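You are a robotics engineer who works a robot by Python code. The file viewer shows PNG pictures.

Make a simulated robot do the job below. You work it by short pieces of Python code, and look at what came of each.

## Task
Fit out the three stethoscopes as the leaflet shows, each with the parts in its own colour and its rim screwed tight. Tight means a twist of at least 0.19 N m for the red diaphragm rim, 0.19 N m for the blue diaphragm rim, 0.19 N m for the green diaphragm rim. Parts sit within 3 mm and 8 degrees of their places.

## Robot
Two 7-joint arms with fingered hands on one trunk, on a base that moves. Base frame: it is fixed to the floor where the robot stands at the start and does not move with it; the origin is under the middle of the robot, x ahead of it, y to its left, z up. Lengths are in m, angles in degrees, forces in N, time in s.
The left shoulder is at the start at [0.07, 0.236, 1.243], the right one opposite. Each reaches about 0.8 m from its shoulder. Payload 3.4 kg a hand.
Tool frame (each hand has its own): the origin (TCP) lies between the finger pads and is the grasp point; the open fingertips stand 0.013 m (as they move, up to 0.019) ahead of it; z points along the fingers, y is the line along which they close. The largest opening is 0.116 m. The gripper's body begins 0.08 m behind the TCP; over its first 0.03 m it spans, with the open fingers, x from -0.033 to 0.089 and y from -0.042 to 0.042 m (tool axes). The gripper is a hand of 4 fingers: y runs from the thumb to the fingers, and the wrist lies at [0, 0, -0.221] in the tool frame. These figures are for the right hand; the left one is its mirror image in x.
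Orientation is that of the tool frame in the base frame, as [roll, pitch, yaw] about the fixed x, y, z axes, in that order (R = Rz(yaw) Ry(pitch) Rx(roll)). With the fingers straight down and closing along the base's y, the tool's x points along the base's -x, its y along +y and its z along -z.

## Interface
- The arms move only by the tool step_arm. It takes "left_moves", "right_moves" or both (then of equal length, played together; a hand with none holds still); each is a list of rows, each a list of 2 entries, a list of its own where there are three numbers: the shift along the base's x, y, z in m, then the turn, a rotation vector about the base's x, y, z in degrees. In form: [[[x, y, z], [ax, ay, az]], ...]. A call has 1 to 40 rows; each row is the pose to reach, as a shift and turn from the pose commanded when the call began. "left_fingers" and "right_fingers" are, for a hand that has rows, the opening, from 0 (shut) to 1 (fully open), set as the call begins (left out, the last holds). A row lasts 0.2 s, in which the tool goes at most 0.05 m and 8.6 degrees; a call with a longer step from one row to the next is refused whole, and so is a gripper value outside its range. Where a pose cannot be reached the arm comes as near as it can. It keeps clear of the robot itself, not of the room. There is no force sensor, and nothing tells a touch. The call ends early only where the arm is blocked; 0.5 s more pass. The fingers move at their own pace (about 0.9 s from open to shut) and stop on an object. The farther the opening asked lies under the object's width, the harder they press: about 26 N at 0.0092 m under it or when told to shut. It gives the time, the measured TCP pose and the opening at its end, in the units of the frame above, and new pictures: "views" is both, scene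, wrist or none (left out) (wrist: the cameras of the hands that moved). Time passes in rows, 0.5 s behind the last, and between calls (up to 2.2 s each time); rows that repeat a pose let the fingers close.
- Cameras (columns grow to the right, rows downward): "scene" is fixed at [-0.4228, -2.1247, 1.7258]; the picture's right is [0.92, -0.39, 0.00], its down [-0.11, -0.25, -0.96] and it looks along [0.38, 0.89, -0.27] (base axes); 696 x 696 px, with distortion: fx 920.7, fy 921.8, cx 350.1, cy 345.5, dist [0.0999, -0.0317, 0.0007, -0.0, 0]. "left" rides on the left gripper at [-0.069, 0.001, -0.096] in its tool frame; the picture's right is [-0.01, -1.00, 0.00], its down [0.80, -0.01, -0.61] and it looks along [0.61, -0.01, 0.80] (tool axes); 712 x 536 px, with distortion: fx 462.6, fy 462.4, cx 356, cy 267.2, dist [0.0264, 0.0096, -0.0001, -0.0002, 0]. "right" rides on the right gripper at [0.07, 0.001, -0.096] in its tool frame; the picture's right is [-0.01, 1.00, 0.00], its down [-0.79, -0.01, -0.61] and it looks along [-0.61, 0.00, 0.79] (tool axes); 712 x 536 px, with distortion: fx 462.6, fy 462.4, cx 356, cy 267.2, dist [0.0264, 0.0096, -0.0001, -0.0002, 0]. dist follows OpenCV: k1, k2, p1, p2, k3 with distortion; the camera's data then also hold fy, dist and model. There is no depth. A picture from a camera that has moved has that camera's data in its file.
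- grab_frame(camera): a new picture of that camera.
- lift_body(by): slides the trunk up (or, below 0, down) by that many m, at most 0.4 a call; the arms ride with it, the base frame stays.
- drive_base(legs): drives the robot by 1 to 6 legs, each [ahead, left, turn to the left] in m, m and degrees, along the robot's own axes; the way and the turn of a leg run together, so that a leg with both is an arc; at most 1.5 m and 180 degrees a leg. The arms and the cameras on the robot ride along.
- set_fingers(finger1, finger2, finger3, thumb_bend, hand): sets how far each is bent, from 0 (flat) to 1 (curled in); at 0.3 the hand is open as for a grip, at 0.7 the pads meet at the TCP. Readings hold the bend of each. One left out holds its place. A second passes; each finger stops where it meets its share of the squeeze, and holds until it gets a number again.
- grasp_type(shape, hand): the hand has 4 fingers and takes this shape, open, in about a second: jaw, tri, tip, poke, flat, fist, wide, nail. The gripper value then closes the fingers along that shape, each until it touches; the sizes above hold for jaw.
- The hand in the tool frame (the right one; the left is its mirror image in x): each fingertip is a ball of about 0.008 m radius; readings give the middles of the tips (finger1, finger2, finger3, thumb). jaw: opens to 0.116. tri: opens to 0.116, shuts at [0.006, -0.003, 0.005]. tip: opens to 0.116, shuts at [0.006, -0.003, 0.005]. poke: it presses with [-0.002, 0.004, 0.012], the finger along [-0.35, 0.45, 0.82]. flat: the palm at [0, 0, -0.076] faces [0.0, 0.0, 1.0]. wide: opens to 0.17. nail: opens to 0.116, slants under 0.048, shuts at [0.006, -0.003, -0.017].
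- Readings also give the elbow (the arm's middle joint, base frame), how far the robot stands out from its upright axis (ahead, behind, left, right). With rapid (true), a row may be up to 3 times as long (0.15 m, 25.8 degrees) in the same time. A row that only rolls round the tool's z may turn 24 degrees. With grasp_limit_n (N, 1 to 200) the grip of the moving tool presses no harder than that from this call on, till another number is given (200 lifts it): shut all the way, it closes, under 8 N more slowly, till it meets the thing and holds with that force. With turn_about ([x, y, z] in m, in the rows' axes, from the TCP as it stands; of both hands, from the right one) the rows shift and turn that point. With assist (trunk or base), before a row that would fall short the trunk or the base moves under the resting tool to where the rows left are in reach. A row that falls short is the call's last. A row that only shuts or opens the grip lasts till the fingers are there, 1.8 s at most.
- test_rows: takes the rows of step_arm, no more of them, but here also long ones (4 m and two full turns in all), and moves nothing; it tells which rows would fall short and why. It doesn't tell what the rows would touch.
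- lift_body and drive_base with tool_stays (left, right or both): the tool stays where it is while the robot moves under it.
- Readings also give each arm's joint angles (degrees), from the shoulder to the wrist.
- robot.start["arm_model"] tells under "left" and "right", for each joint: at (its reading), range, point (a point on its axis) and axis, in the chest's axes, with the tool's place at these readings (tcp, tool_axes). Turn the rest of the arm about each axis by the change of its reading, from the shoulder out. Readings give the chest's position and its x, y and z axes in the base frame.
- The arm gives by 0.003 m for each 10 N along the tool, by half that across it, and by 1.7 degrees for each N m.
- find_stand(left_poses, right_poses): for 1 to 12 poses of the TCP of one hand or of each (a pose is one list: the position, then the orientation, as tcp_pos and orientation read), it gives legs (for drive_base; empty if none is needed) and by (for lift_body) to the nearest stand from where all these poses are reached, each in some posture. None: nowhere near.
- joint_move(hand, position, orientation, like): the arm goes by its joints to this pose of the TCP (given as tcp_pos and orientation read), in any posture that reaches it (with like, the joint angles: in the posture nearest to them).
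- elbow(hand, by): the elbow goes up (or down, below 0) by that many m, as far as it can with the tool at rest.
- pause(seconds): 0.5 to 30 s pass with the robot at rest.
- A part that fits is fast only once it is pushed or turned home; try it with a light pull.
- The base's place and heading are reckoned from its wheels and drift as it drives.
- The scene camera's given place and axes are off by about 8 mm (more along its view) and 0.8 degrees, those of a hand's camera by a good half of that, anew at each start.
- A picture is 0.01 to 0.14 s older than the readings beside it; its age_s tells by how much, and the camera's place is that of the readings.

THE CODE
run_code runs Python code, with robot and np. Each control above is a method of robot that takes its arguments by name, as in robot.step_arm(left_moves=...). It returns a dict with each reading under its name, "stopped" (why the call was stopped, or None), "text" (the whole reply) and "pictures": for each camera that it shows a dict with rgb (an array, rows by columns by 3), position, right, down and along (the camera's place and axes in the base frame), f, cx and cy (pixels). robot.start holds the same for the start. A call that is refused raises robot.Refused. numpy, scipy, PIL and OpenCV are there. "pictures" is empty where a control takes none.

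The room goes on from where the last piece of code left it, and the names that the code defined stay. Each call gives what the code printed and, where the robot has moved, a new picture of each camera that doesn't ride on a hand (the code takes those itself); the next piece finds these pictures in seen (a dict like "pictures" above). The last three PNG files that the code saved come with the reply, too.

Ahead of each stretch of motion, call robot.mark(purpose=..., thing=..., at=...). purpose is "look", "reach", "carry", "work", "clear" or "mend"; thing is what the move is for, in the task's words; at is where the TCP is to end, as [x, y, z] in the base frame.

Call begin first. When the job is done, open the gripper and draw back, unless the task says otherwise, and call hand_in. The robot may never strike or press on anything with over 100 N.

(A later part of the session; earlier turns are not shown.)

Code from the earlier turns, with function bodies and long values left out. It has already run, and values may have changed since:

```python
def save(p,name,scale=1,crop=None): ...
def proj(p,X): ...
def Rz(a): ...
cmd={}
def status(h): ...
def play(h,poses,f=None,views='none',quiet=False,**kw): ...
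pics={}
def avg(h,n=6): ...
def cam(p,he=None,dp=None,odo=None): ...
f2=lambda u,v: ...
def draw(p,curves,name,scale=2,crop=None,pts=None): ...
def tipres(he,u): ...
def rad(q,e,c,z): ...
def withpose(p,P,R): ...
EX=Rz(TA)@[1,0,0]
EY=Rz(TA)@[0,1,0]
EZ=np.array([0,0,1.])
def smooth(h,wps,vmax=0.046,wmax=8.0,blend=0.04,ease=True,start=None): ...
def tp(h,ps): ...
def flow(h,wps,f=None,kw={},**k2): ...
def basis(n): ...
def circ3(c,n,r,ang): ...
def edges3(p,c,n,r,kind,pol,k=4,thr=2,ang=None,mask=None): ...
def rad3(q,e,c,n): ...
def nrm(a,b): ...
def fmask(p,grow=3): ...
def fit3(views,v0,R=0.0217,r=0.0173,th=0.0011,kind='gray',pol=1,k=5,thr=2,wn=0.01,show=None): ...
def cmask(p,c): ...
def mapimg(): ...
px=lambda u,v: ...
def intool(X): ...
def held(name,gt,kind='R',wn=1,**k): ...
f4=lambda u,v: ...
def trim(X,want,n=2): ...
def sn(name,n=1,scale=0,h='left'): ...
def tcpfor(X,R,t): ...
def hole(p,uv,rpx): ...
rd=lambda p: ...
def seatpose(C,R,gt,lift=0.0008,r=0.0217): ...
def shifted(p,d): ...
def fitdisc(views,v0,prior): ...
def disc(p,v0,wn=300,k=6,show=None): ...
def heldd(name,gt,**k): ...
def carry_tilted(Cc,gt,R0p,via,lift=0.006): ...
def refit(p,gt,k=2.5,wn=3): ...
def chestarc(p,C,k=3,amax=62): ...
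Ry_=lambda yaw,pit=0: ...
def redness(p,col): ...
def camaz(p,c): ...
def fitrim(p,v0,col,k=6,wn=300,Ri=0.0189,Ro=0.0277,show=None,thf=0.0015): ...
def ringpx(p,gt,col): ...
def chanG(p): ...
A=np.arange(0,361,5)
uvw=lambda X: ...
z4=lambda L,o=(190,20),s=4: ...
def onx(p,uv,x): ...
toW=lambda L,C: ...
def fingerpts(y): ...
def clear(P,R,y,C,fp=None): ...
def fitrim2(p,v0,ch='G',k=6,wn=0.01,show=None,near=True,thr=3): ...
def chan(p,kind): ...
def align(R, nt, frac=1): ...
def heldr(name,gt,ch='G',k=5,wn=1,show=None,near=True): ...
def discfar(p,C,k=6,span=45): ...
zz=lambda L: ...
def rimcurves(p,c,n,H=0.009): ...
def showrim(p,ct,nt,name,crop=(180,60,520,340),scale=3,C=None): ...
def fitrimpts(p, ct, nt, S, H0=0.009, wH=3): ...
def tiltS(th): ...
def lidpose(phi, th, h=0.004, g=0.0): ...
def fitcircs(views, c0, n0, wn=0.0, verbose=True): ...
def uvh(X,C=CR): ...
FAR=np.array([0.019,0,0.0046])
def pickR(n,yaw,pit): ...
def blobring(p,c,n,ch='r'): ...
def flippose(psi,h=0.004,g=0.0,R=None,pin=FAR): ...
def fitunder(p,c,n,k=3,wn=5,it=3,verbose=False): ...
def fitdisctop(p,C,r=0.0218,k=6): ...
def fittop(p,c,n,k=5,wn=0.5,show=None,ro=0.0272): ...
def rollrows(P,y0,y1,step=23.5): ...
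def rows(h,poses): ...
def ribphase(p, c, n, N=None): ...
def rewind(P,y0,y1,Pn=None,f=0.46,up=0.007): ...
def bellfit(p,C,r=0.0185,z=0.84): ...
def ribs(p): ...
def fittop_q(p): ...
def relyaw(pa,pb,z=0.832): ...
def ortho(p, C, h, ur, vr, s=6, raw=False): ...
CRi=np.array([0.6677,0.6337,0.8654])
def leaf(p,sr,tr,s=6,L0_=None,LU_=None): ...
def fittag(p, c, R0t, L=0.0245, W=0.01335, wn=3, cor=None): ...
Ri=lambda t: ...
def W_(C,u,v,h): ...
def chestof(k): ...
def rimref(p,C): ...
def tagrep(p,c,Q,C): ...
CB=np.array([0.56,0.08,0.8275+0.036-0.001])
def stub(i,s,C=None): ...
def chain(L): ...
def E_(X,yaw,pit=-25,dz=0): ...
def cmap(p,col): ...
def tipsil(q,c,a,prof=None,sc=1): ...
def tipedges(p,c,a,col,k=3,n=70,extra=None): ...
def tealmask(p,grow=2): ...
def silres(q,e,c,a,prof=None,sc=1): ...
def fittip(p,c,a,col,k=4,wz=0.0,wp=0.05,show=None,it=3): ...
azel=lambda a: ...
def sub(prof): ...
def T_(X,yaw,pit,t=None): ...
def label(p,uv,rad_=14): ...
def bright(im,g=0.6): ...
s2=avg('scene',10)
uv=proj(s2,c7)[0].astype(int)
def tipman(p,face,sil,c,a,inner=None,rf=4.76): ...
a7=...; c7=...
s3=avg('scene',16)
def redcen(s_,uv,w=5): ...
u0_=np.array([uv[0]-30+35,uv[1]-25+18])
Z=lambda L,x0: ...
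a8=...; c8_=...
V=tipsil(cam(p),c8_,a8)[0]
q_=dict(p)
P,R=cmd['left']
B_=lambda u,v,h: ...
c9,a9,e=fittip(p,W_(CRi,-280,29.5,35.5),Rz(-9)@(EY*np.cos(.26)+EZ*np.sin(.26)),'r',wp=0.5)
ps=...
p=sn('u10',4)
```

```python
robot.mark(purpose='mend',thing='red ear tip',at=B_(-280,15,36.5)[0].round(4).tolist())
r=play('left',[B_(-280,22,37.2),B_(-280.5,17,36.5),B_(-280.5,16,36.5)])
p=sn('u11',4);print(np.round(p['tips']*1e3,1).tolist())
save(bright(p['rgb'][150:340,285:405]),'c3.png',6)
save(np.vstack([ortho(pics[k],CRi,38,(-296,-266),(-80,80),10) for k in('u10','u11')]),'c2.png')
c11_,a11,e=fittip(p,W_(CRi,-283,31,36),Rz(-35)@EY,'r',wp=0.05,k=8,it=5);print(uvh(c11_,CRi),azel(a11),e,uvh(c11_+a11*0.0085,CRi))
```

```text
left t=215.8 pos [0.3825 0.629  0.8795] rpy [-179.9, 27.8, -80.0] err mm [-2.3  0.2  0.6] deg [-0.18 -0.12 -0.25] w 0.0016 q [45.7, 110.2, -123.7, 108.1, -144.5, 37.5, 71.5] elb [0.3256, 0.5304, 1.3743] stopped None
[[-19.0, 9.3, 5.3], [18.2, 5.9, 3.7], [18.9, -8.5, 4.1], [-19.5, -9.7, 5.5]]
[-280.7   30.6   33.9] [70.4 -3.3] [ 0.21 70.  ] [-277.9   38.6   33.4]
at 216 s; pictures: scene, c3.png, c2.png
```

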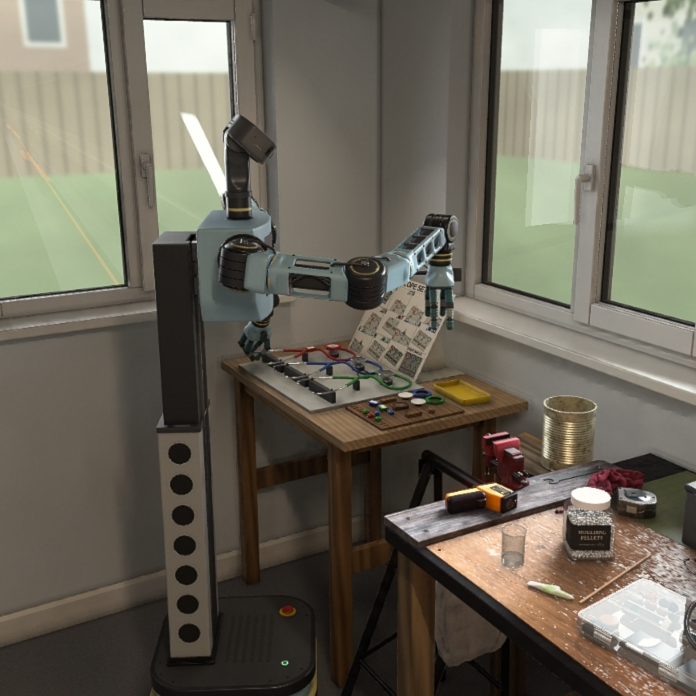

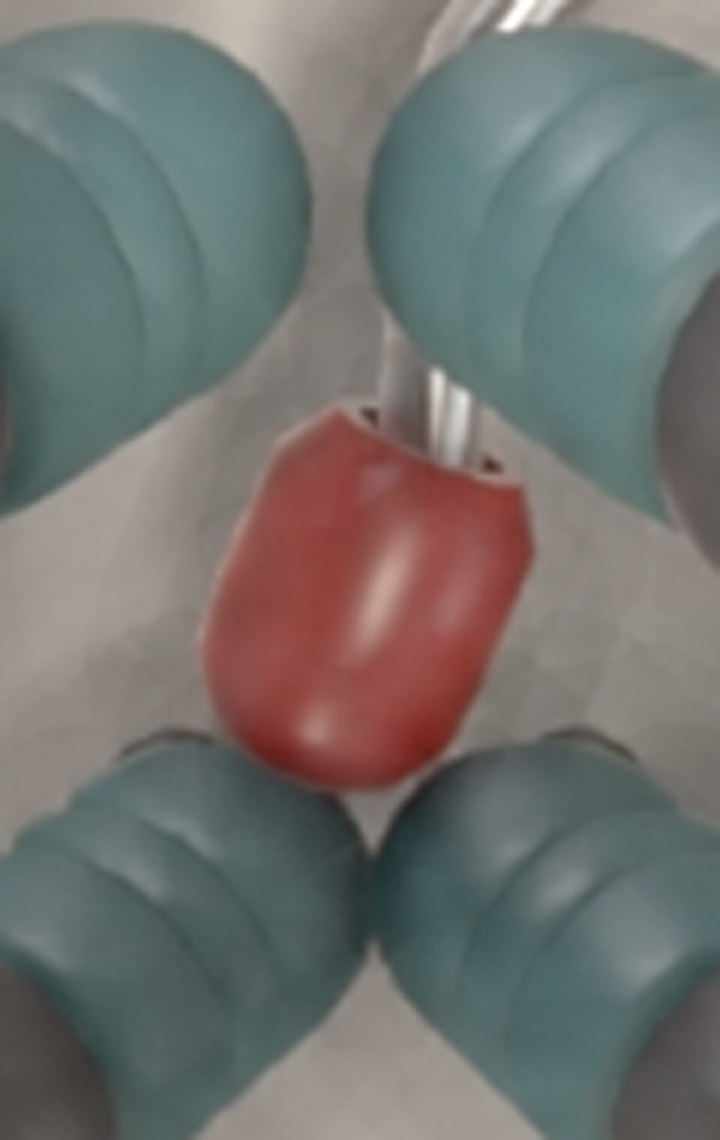

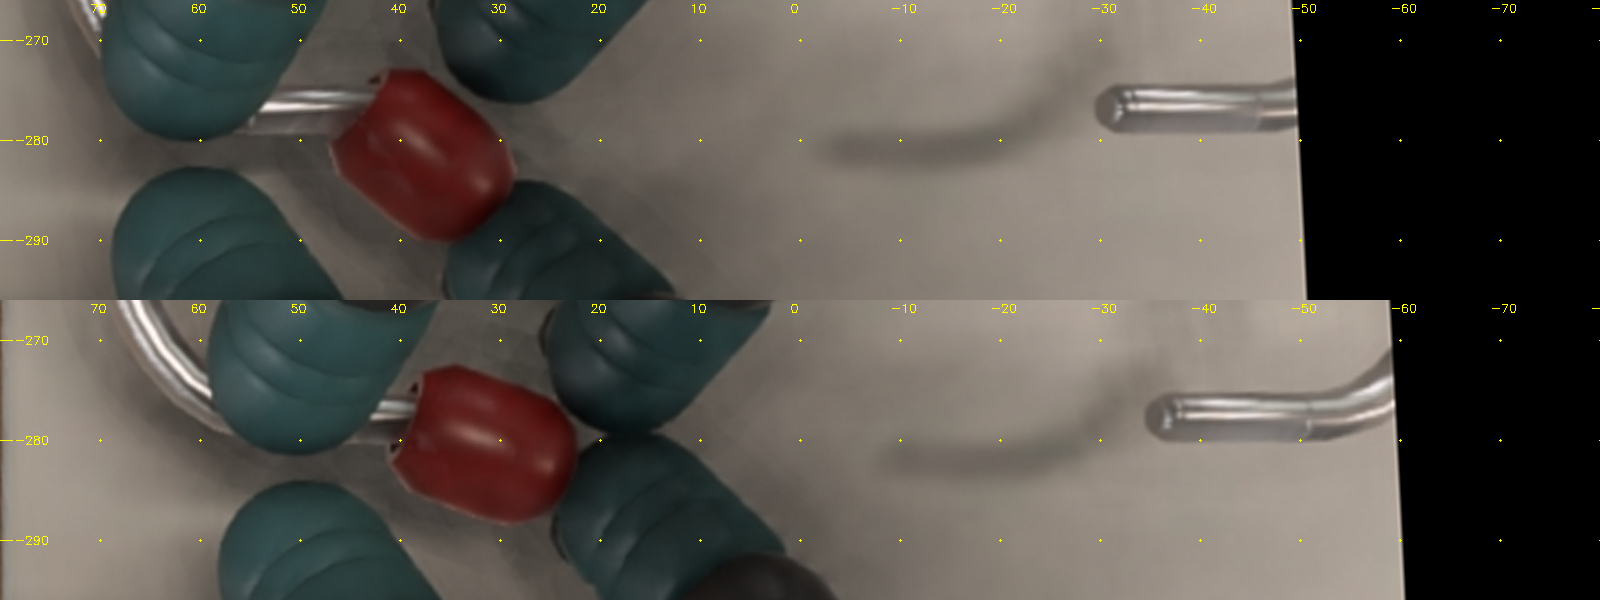

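```python
r=play('left',[B_(-280.3,17,37),B_(-280.3,23,37.6),B_(-280.3,28.5,37.8),B_(-280.3,28.5,37.8)],0.175)
p=sn('u12',2);print(np.round(p['tips']*1e3,1).tolist())
save(bright(p['rgb'][180:360,265:425]),'c3.png',6)
c12,a12,e=fittip(p,c11_,a11,'r',wp=0.05,k=4,it=4);print(uvh(c12,CRi),azel(a12),e,uvh(c12+a12*0.0085,CRi))
s4=avg('scene',16);save(bright(s4['rgb'][u0_[1]-14:u0_[1]+14,u0_[0]-14:u0_[0]+20],0.8),'c2.png',26)
```

```text
left t=216.9 pos [0.3804 0.6412 0.8794] rpy [-179.9, 27.8, -80.0] err mm [-3.  -0.  -0.8] deg [-0.18 -0.12 -0.25] w 0.0199 q [45.0, 110.5, -123.7, 106.3, -143.5, 35.3, 70.1] elb [0.3255, 0.5318, 1.3752] stopped None
[[-18.8, 18.5, 5.0], [18.9, 18.2, 5.0], [19.2, -17.8, 4.4], [-18.4, -17.2, 4.6]]
[-280.1   30.7   33. ] [69.9 -7.9] [ 0.22 65.  ] [-277.2   38.6   31.9]
at 217 s; pictures: scene, c3.png, c2.png
```

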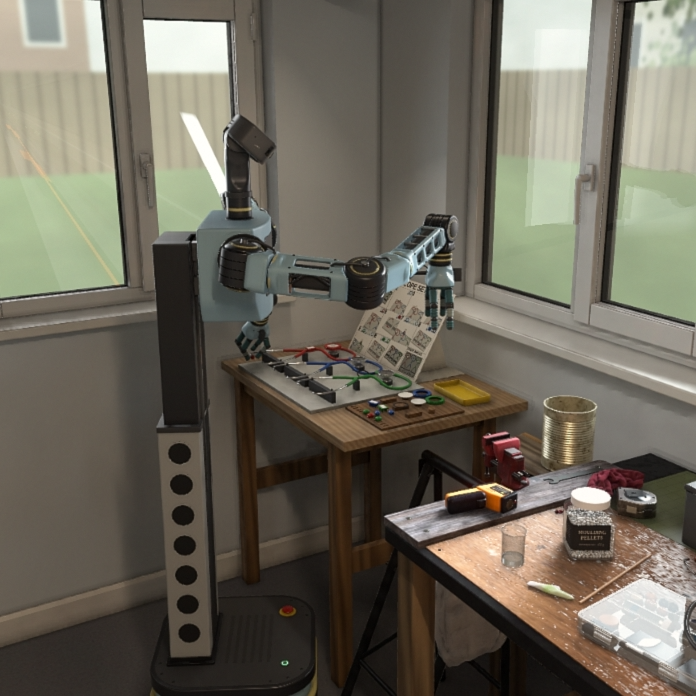

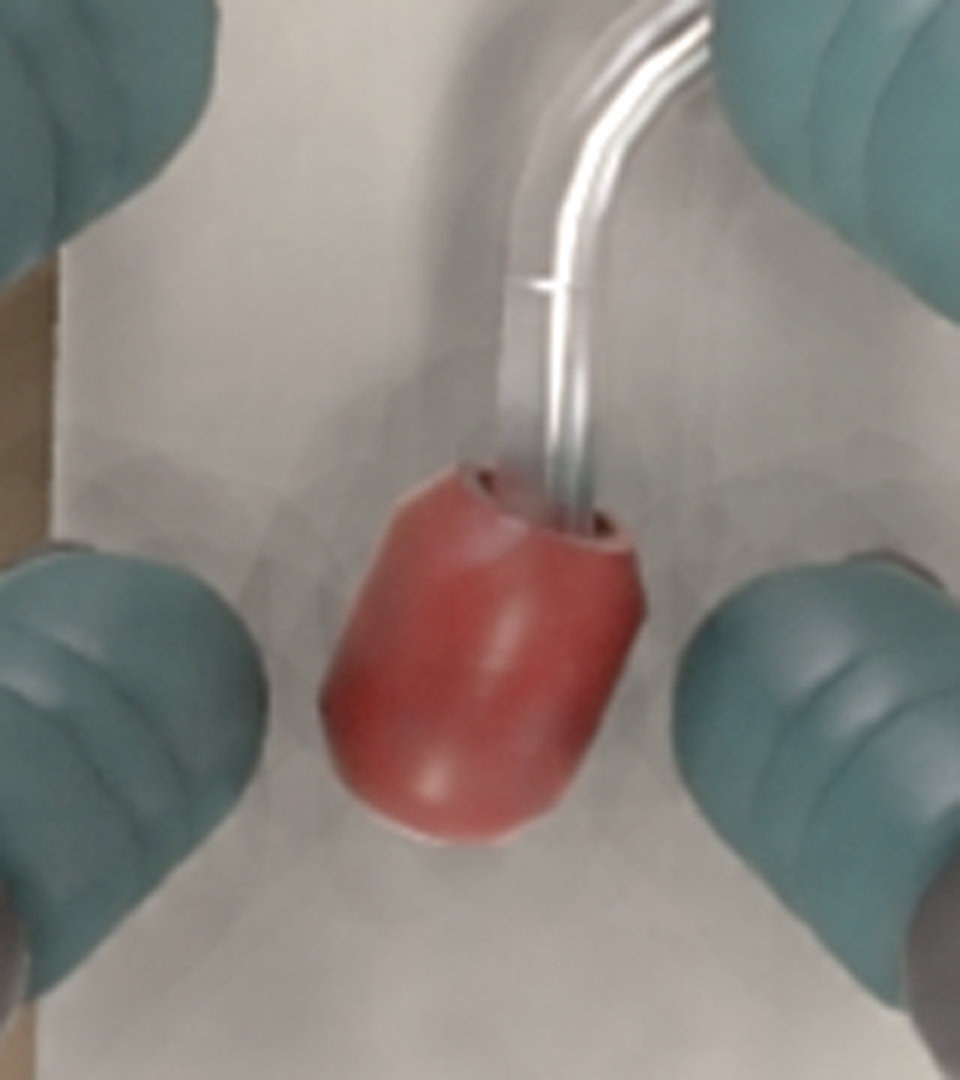

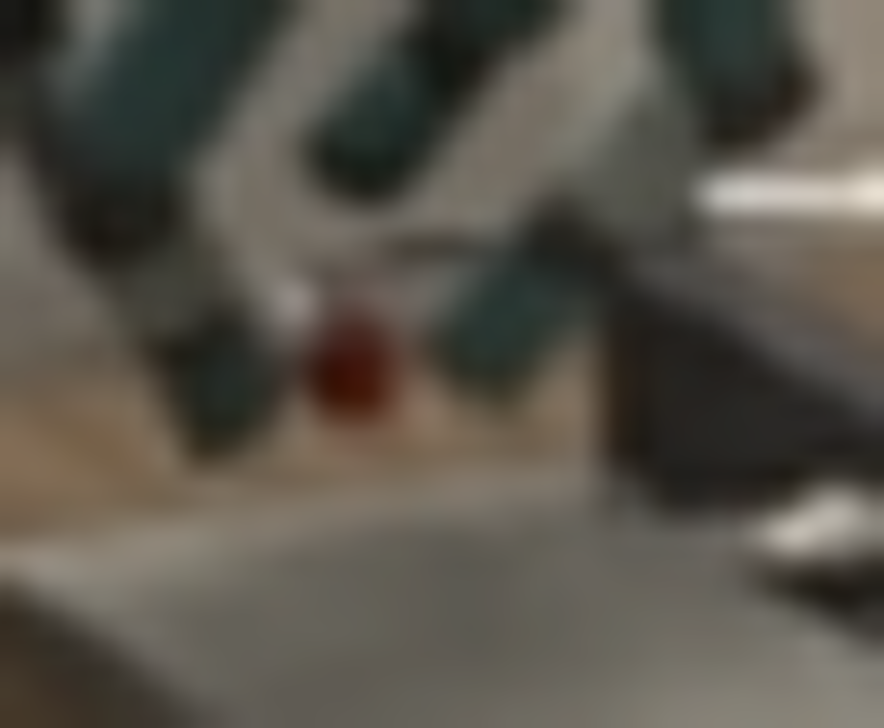

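```python
r=play('left',[B_(-280.0,28.5,37.8),B_(-279,28.5,37.8),B_(-277.6,28.5,37.8),B_(-277.2,28.5,37.8)],0.06,grasp_limit_n=14)
p=sn('u13',2);print(np.round(p['tips']*1e3,1).tolist())
save(bright(p['rgb'][180:360,265:425]),'c3.png',6)
c13_,a13,e=fittip(p,W_(CRi,-277.5,30.5,33),EY,'r',wp=0.05,k=5,it=4);print(uvh(c13_,CRi),azel(a13),e,uvh(c13_+a13*0.0085,CRi))
s4=avg('scene',16);save(bright(s4['rgb'][u0_[1]-14:u0_[1]+14,u0_[0]-14:u0_[0]+20],0.8),'c2.png',26)
```

```text
left t=218.6 pos [0.3833 0.6407 0.8796] rpy [180.0, 27.9, -79.9] err mm [-3.2 -0.9 -0.6] deg [-0.1  -0.02 -0.1 ] w 0.0113 q [44.9, 110.2, -123.0, 105.9, -142.5, 35.5, 69.2] elb [0.3268, 0.5325, 1.3746] stopped None
[[-19.0, 3.9, 0.9], [19.2, 11.6, 4.9], [19.4, -11.7, 4.0], [-19.6, -8.1, 1.9]]
[-277.1   30.7   36.6] [86.4  5.1] [ 0.21 49.  ] [-276.6   39.1   37.4]
at 219 s; pictures: scene, c3.png, c2.png
```

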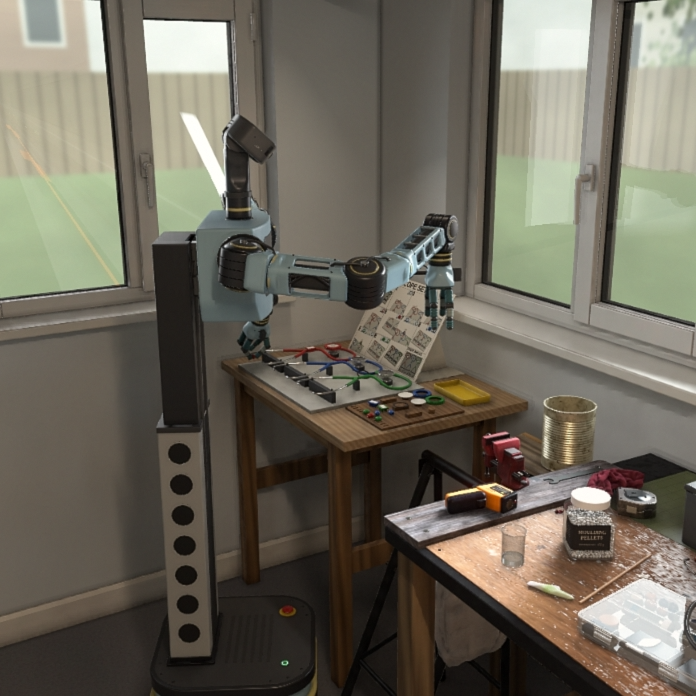

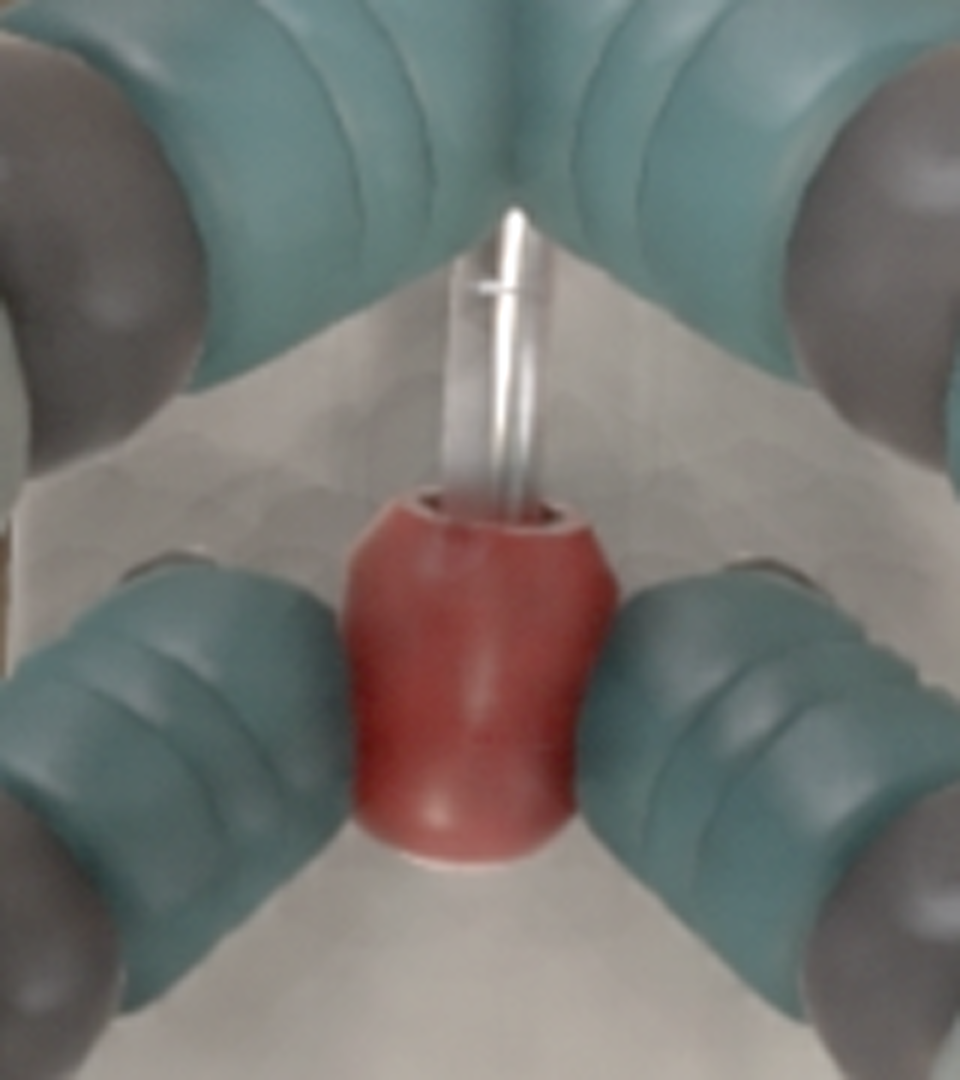

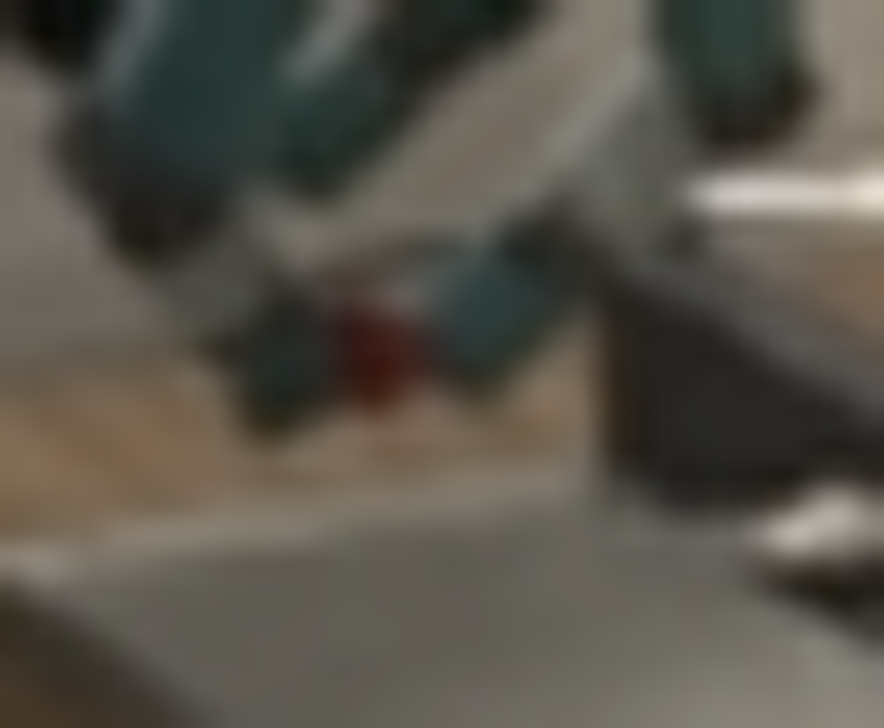

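```python
robot.mark(purpose='work',thing='red ear tip',at=B_(-276.7,36,37.8)[0].round(4).tolist())
r=play('left',[B_(-276.7,30,37.8),B_(-276.7,33,37.8),B_(-276.7,35.5,37.8)])
p=sn('u14',2);print(np.round(p['tips']*1e3,1).tolist())
save(bright(p['rgb'][180:360,265:425]),'c3.png',6)
save(np.vstack([ortho(pics[k],CRi,38,(-292,-262),(-80,80),10) for k in('u13','u14')]),'c2.png')
```

```text
left t=219.9 pos [0.3829 0.6462 0.8812] rpy [-179.9, 27.5, -80.2] err mm [-3.2 -2.4  1. ] deg [-0.48 -0.17 -0.45] w 0.0116 q [44.4, 110.2, -122.9, 104.8, -141.5, 34.1, 68.1] elb [0.3295, 0.5298, 1.3728] stopped None
[[-19.0, 3.9, 0.9], [19.2, 11.6, 4.9], [19.0, -11.3, 3.2], [-19.6, -8.1, 1.9]]
at 220 s; pictures: scene, c3.png, c2.png
```

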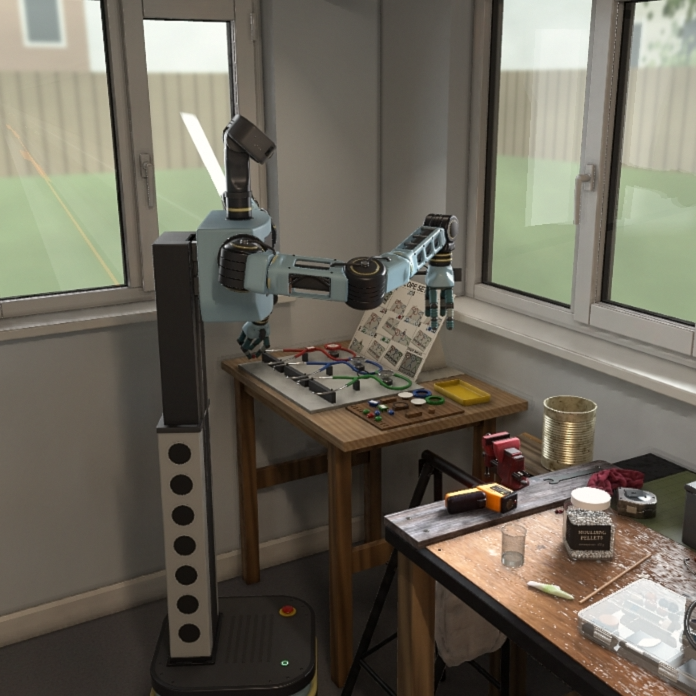

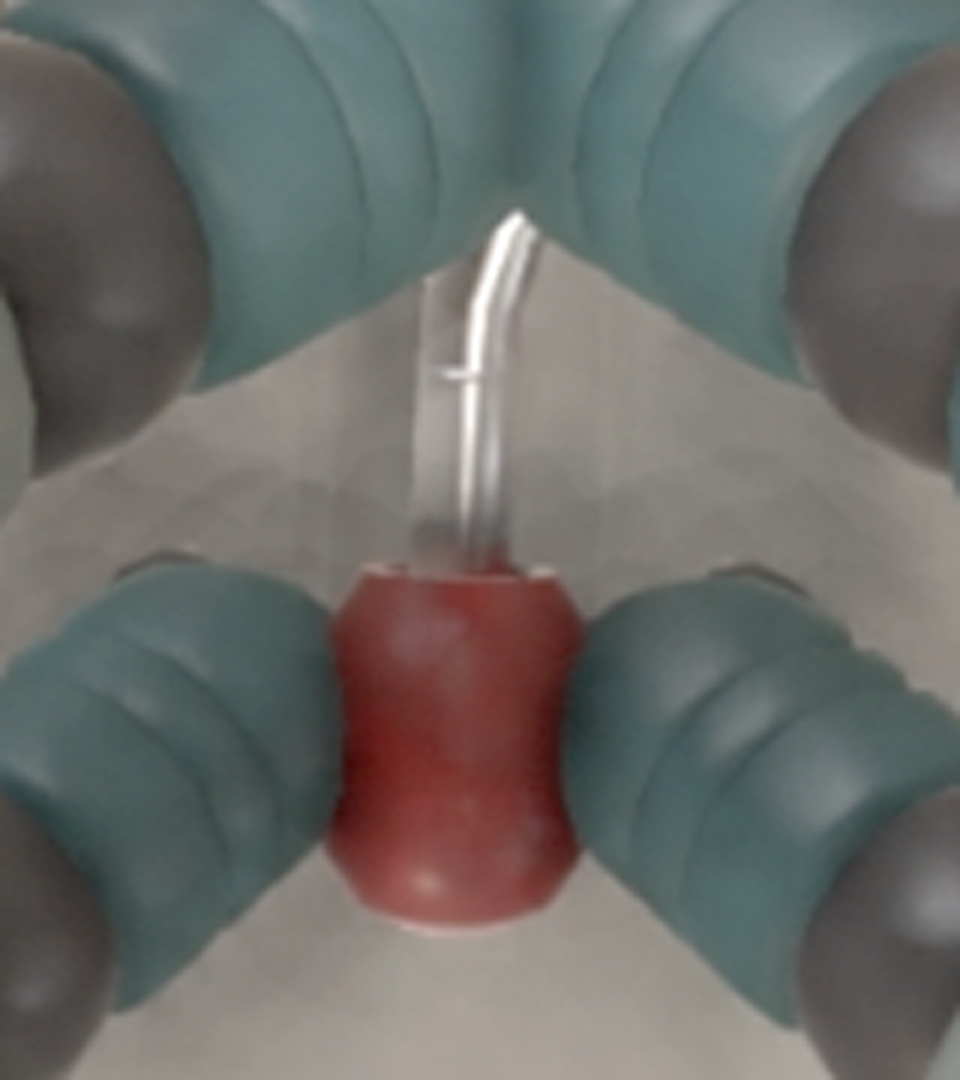

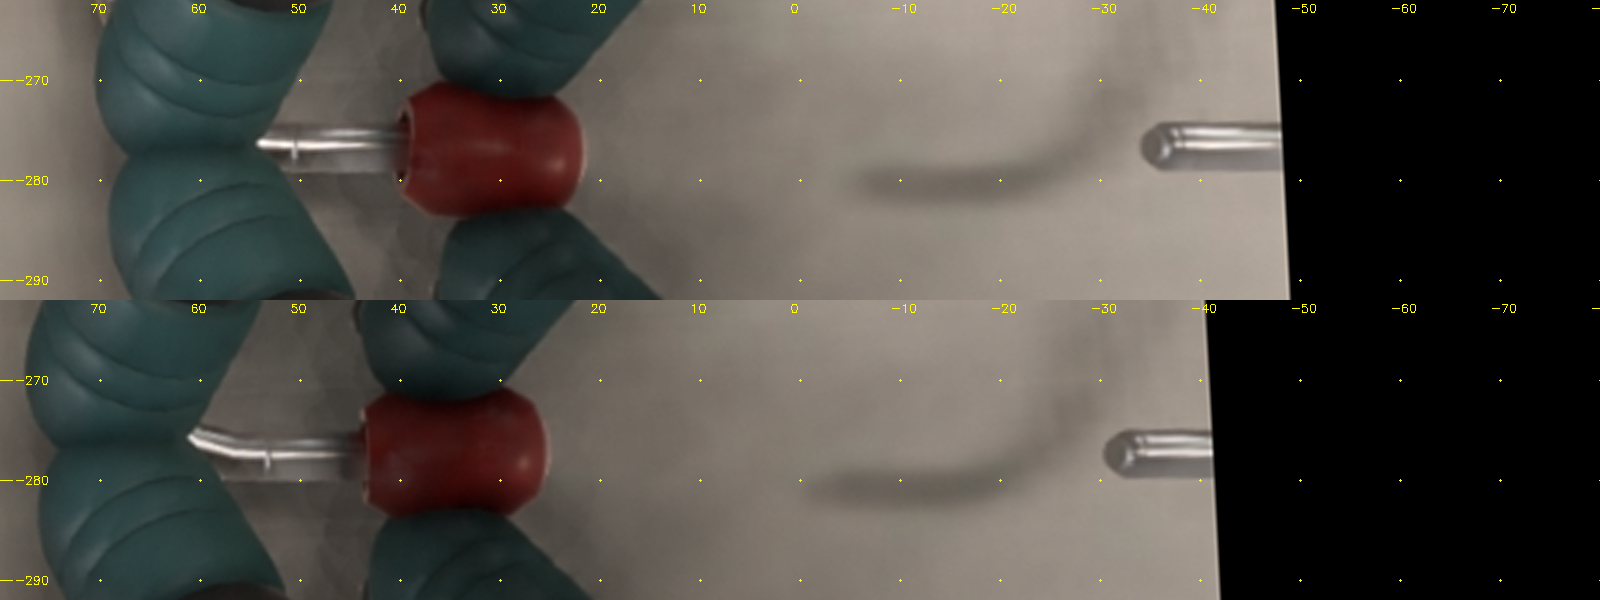

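```python
r=play('left',[B_(-276.9,35.0,37.0),B_(-276.9,35.6,36.9),B_(-276.9,37.5,36.8),B_(-276.9,37.6,36.8)],0.0,grasp_limit_n=30)
p=sn('u15',2);print(np.round(p['tips']*1e3,1).tolist())
save(bright(p['rgb'][180:360,265:425]),'c3.png',6)
save(np.vstack([ortho(pics[k],CRi,38,(-292,-262),(-80,80),10) for k in('u14','u15')]),'c2.png')
```

```text
left t=225.7 pos [0.3832 0.6466 0.8814] rpy [-179.8, 27.5, -80.1] err mm [-2.5 -4.1  2.2] deg [-0.46 -0.26 -0.39] w 0.0121 q [44.6, 109.9, -123.4, 104.3, -141.9, 33.6, 68.6] elb [0.3281, 0.532, 1.37] stopped None
[[-18.6, 3.4, -0.1], [19.2, 11.6, 4.9], [18.8, -11.6, 3.4], [-19.2, -6.4, 0.7]]
at 226 s; pictures: scene, c3.png, c2.png
```

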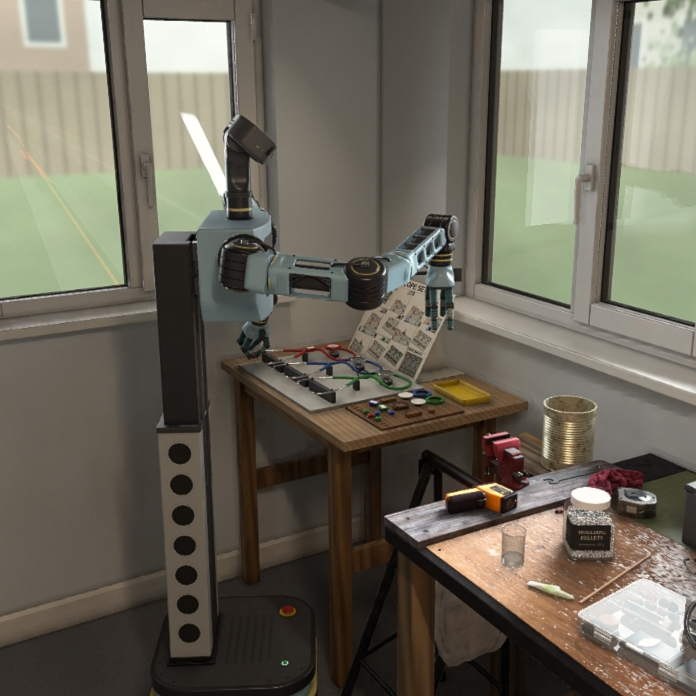

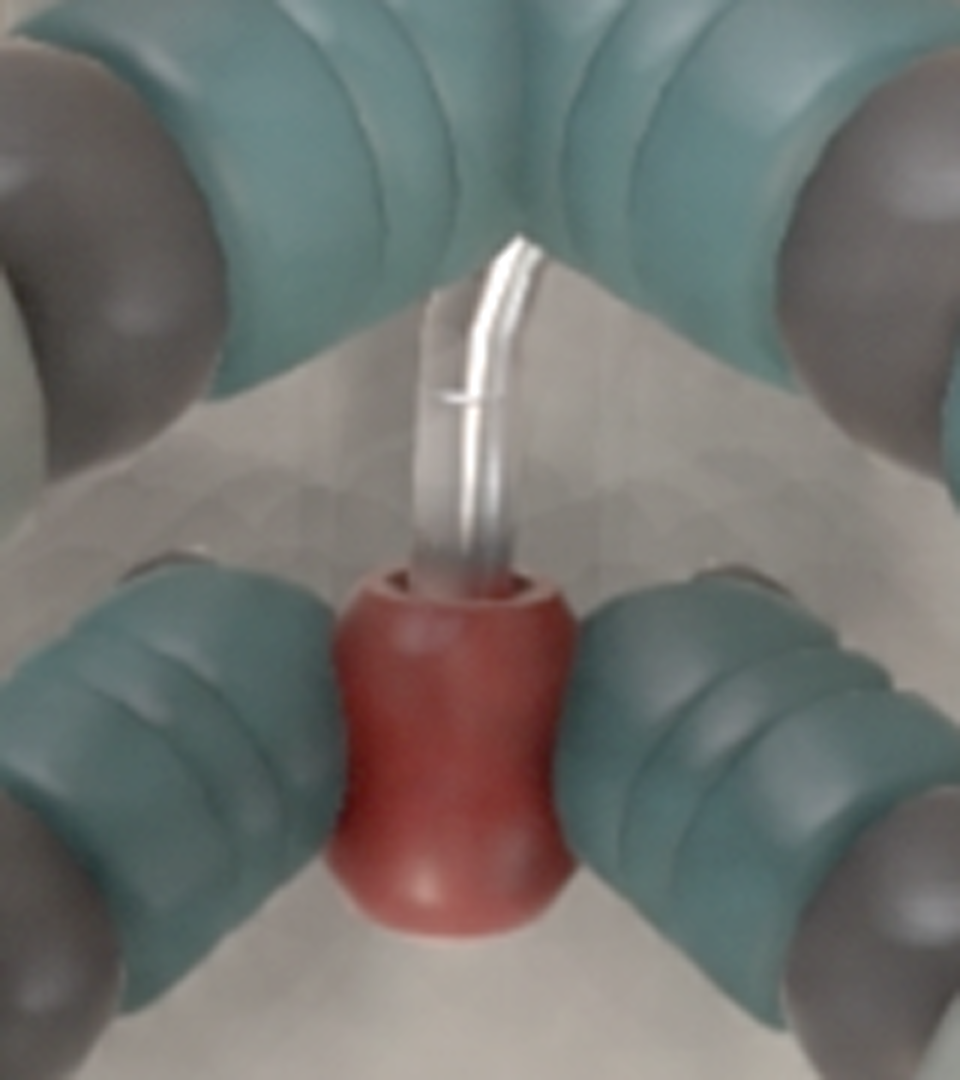

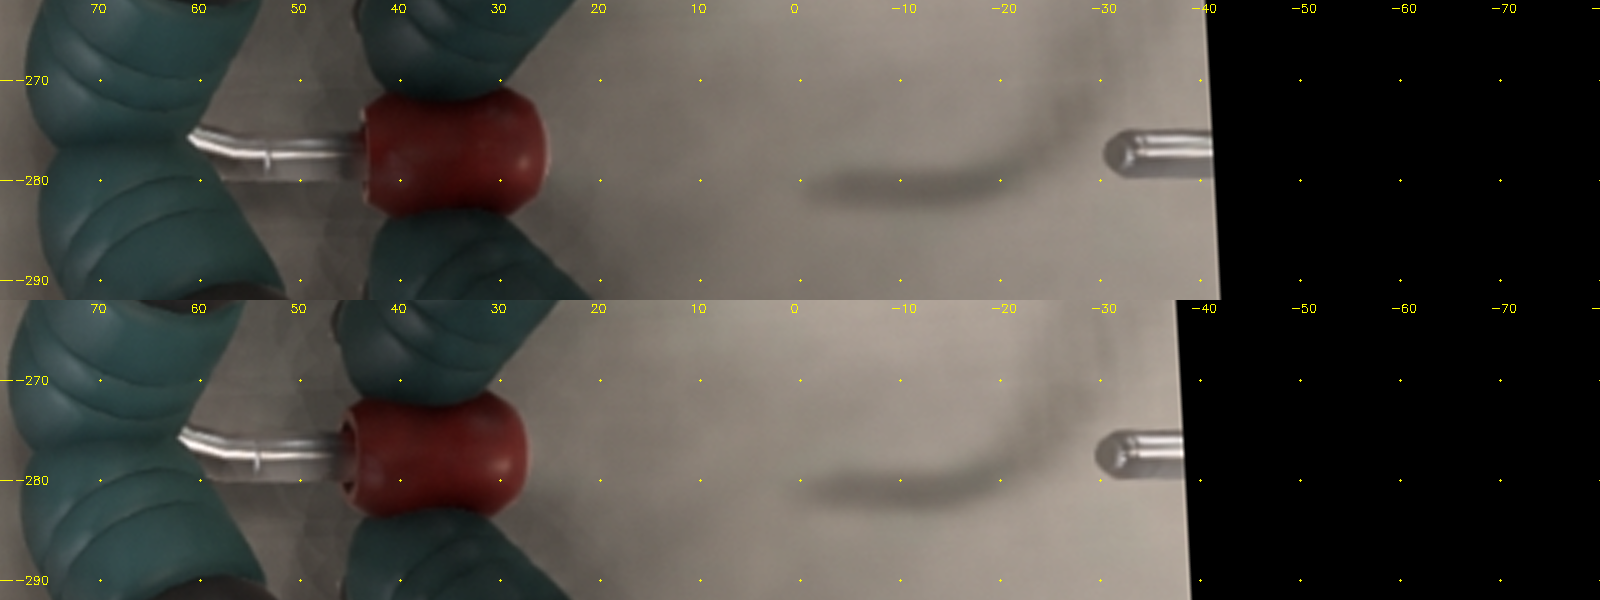

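```python
r=play('left',[B_(-277.0,39.2,36.5),B_(-277.0,40.8,36.3),B_(-277.0,40.8,36.3)])
p=sn('u16',2);print(np.round(p['tips']*1e3,1).tolist())
save(bright(p['rgb'][180:360,265:425]),'c3.png',6)
save(np.vstack([ortho(pics[k],CRi,38,(-292,-262),(-80,80),10) for k in('u15','u16')]),'c2.png')
```

```text
left t=228.9 pos [0.3829 0.6514 0.8808] rpy [-179.8, 27.5, -80.1] err mm [-2.3 -2.4  2.1] deg [-0.46 -0.26 -0.39] w 0.0121 q [46.8, 109.9, -125.2, 103.1, -141.1, 33.3, 67.1] elb [0.3259, 0.5316, 1.3687] stopped None
[[-18.6, 3.4, -0.1], [19.2, 11.6, 4.9], [18.8, -11.6, 3.4], [-19.2, -6.4, 0.7]]
at 229 s; pictures: scene, c3.png, c2.png
```

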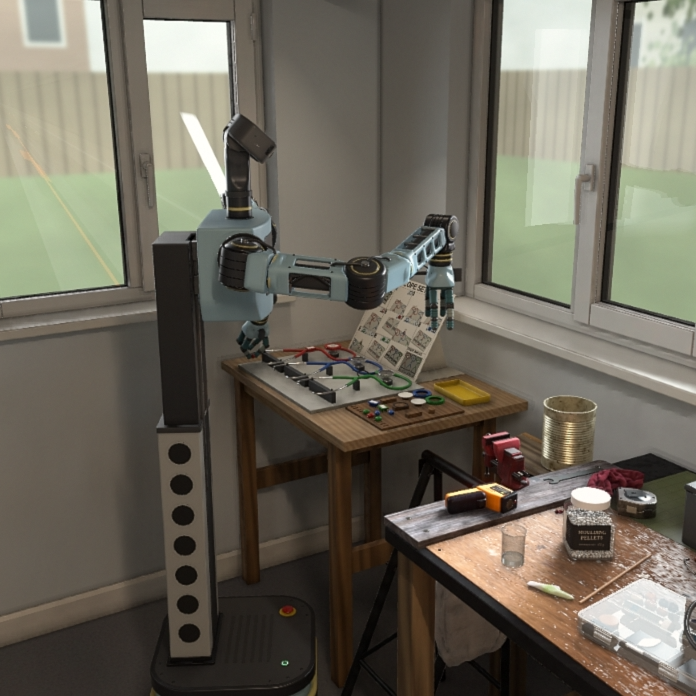

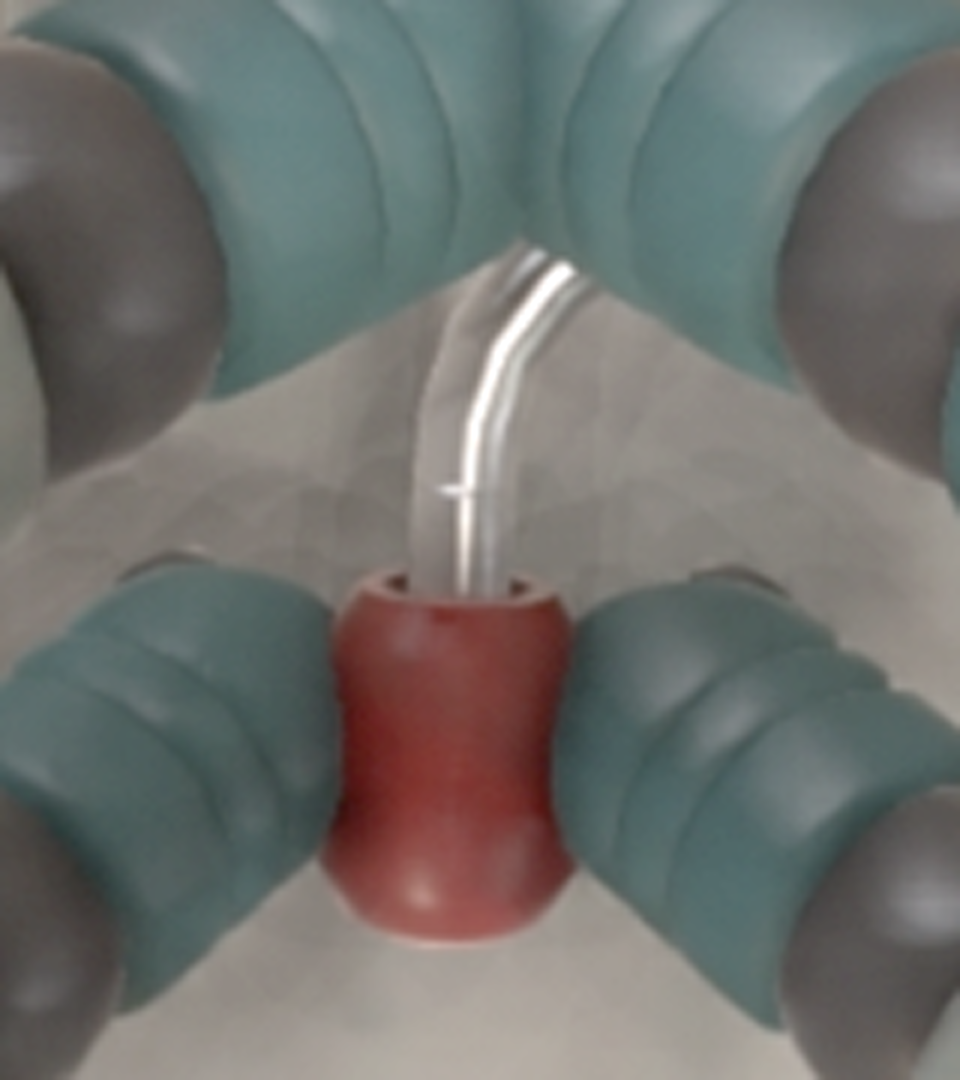

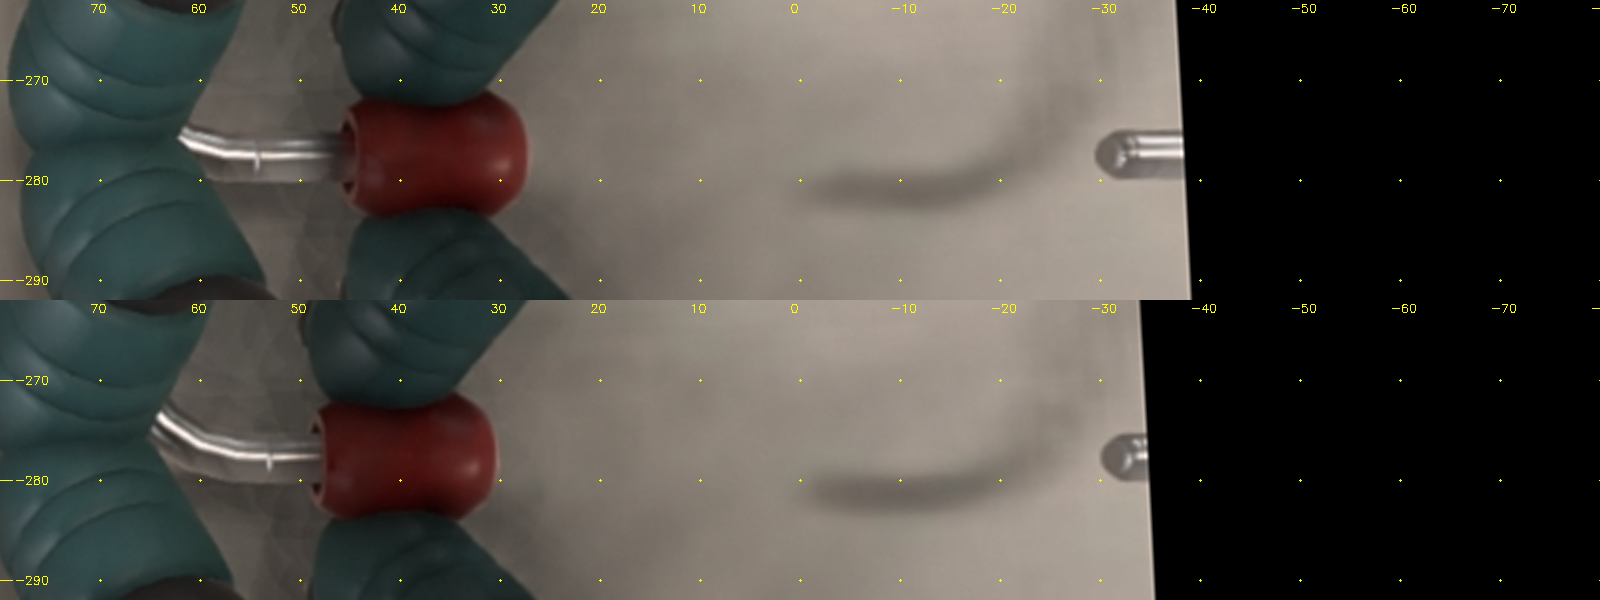

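```python
r=play('left',[B_(-277.0,37.0,37.6)])
p=sn('u17',2)
save(np.vstack([ortho(pics[k],CRi,38,(-292,-262),(-80,80),10) for k in('u16','u17')]),'c2.png')
```

```text
left t=231.8 pos [0.3828 0.65   0.8802] rpy [-179.8, 27.6, -80.1] err mm [-2.9 -0.1  0.2] deg [-0.36 -0.24 -0.39] w 0.0121 q [47.0, 110.2, -125.1, 103.9, -141.6, 34.1, 67.4] elb [0.3247, 0.5276, 1.3725] stopped None
at 232 s; pictures: scene, c2.png
```

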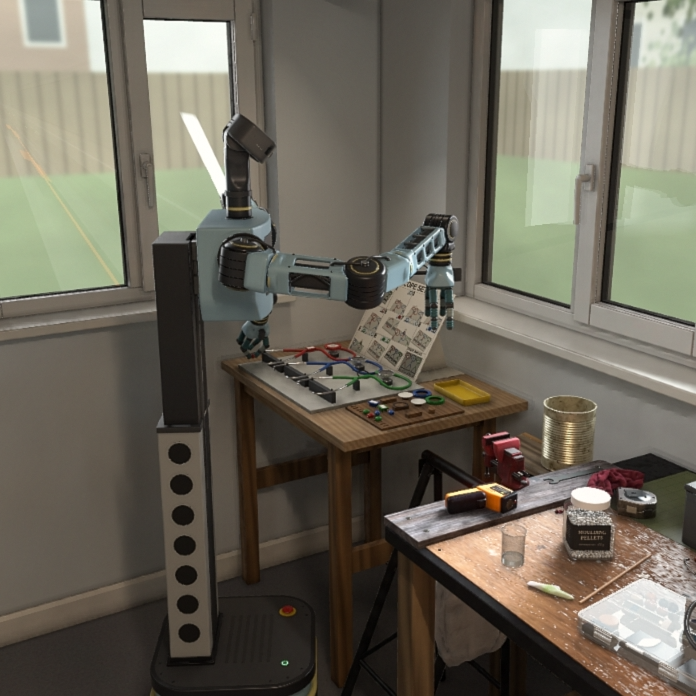

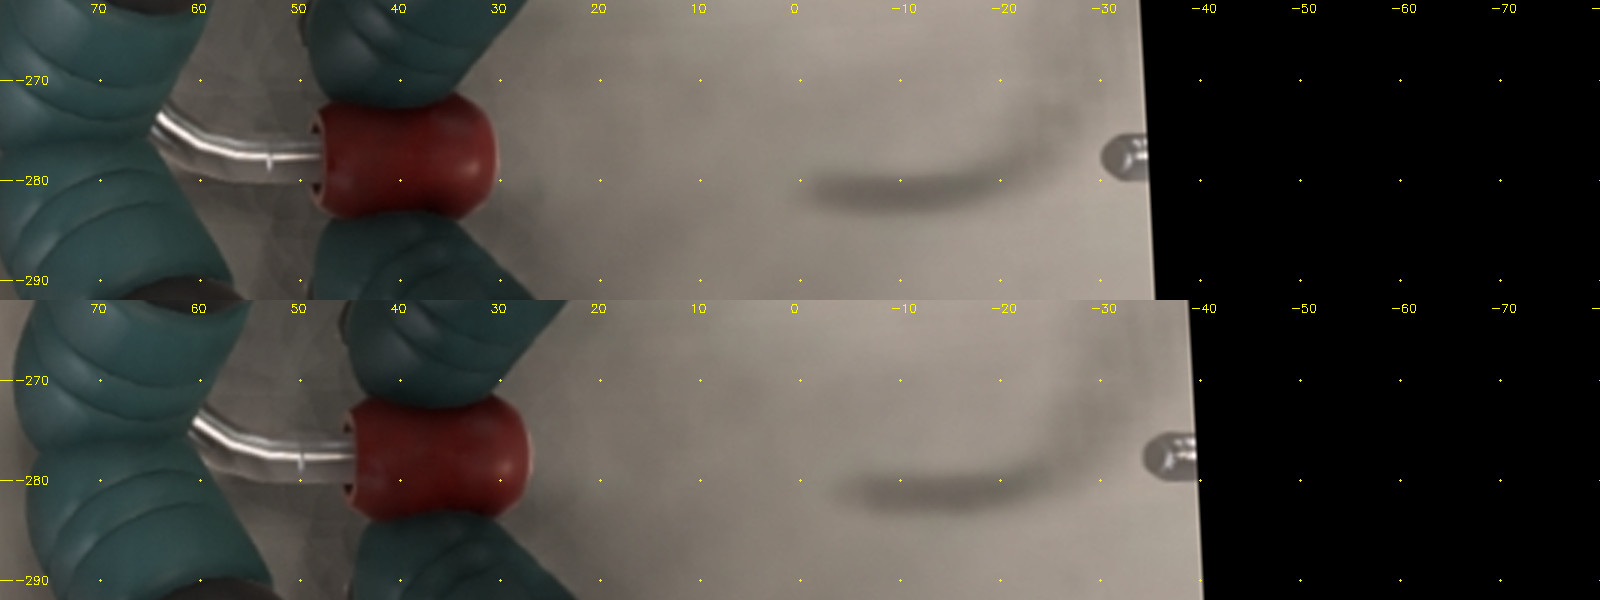

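```python
fittag.__defaults__=(0.0237,0.01292,3,None)
P,R=cmd['left']
tipR2=np.r_[W_(CB,-12.5,-19,9)[:2],0.8365]
def F_(X,yaw,pit=0,dz=0,t=FAR): return (tcpfor(np.array(X)+[0,0,dz],Ry_(yaw,pit),t),Ry_(yaw,pit))
for via,yv in(([0.50,0.36,0.92],135),([0.55,0.36,0.92],135)):
    ps=[(P+[0,0,0.001],R)]+smooth('left',[(P+[0,0,0.035],R),F_(via,yv,-10),F_(tipR2+[0,0.03,0],178,0,0.06),F_(tipR2,179,0,0.024)],vmax=0.047,blend=0.03,start=(P+[0,0,0.001],R))
    t=tp('left',ps+[F_(tipR2,179)]);print(len(ps),t)
    if t.startswith('every'): break
```

```text
17 every row is in reach
at 234 s; pictures: scene
```

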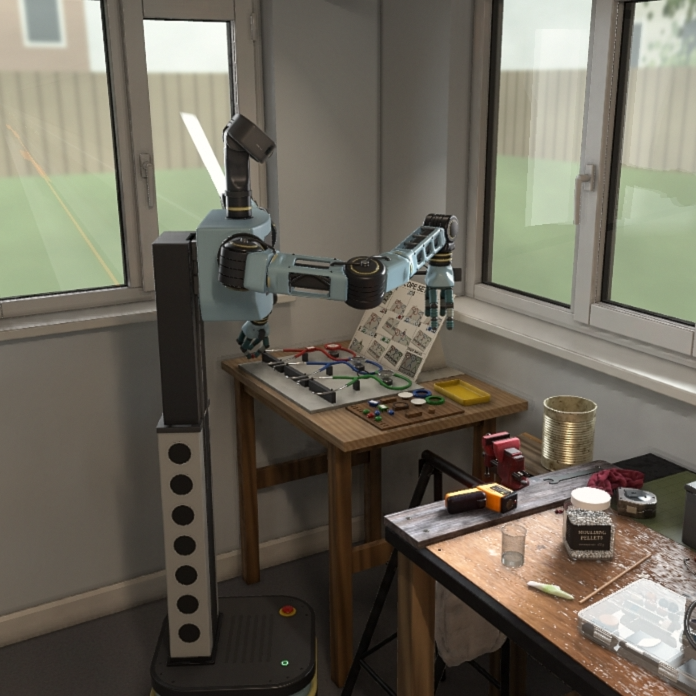

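```python
robot.mark(purpose='reach',thing='second red ear tip',at=[0.5311,0.0575,0.842])
r=play('left',ps,0.22,grasp_limit_n=3)
status('left')
p=sn('a',4)
```

```text
left t=238.9 pos [0.5283 0.0555 0.8643] rpy [-179.8, 0.3, 6.1] err mm [-2.8 -2.  -0.8] deg [ 0.17  0.32 -0.1 ] w 0.0246 q [23.6, 34.7, -59.1, 105.2, -142.2, 88.2, 173.0] elb [0.4396, 0.3469, 1.1216] stopped None
left t=238.9 pos [0.5283 0.0555 0.8643] rpy [-179.8, 0.3, 6.1] err mm [-2.8 -2.  -0.8] deg [ 0.17  0.32 -0.1 ] w 0.0246 q [23.6, 34.7, -59.1, 105.2, -142.2, 88.2, 173.0] elb [0.4396, 0.3469, 1.1216] stopped None
at 239 s; pictures: scene
```

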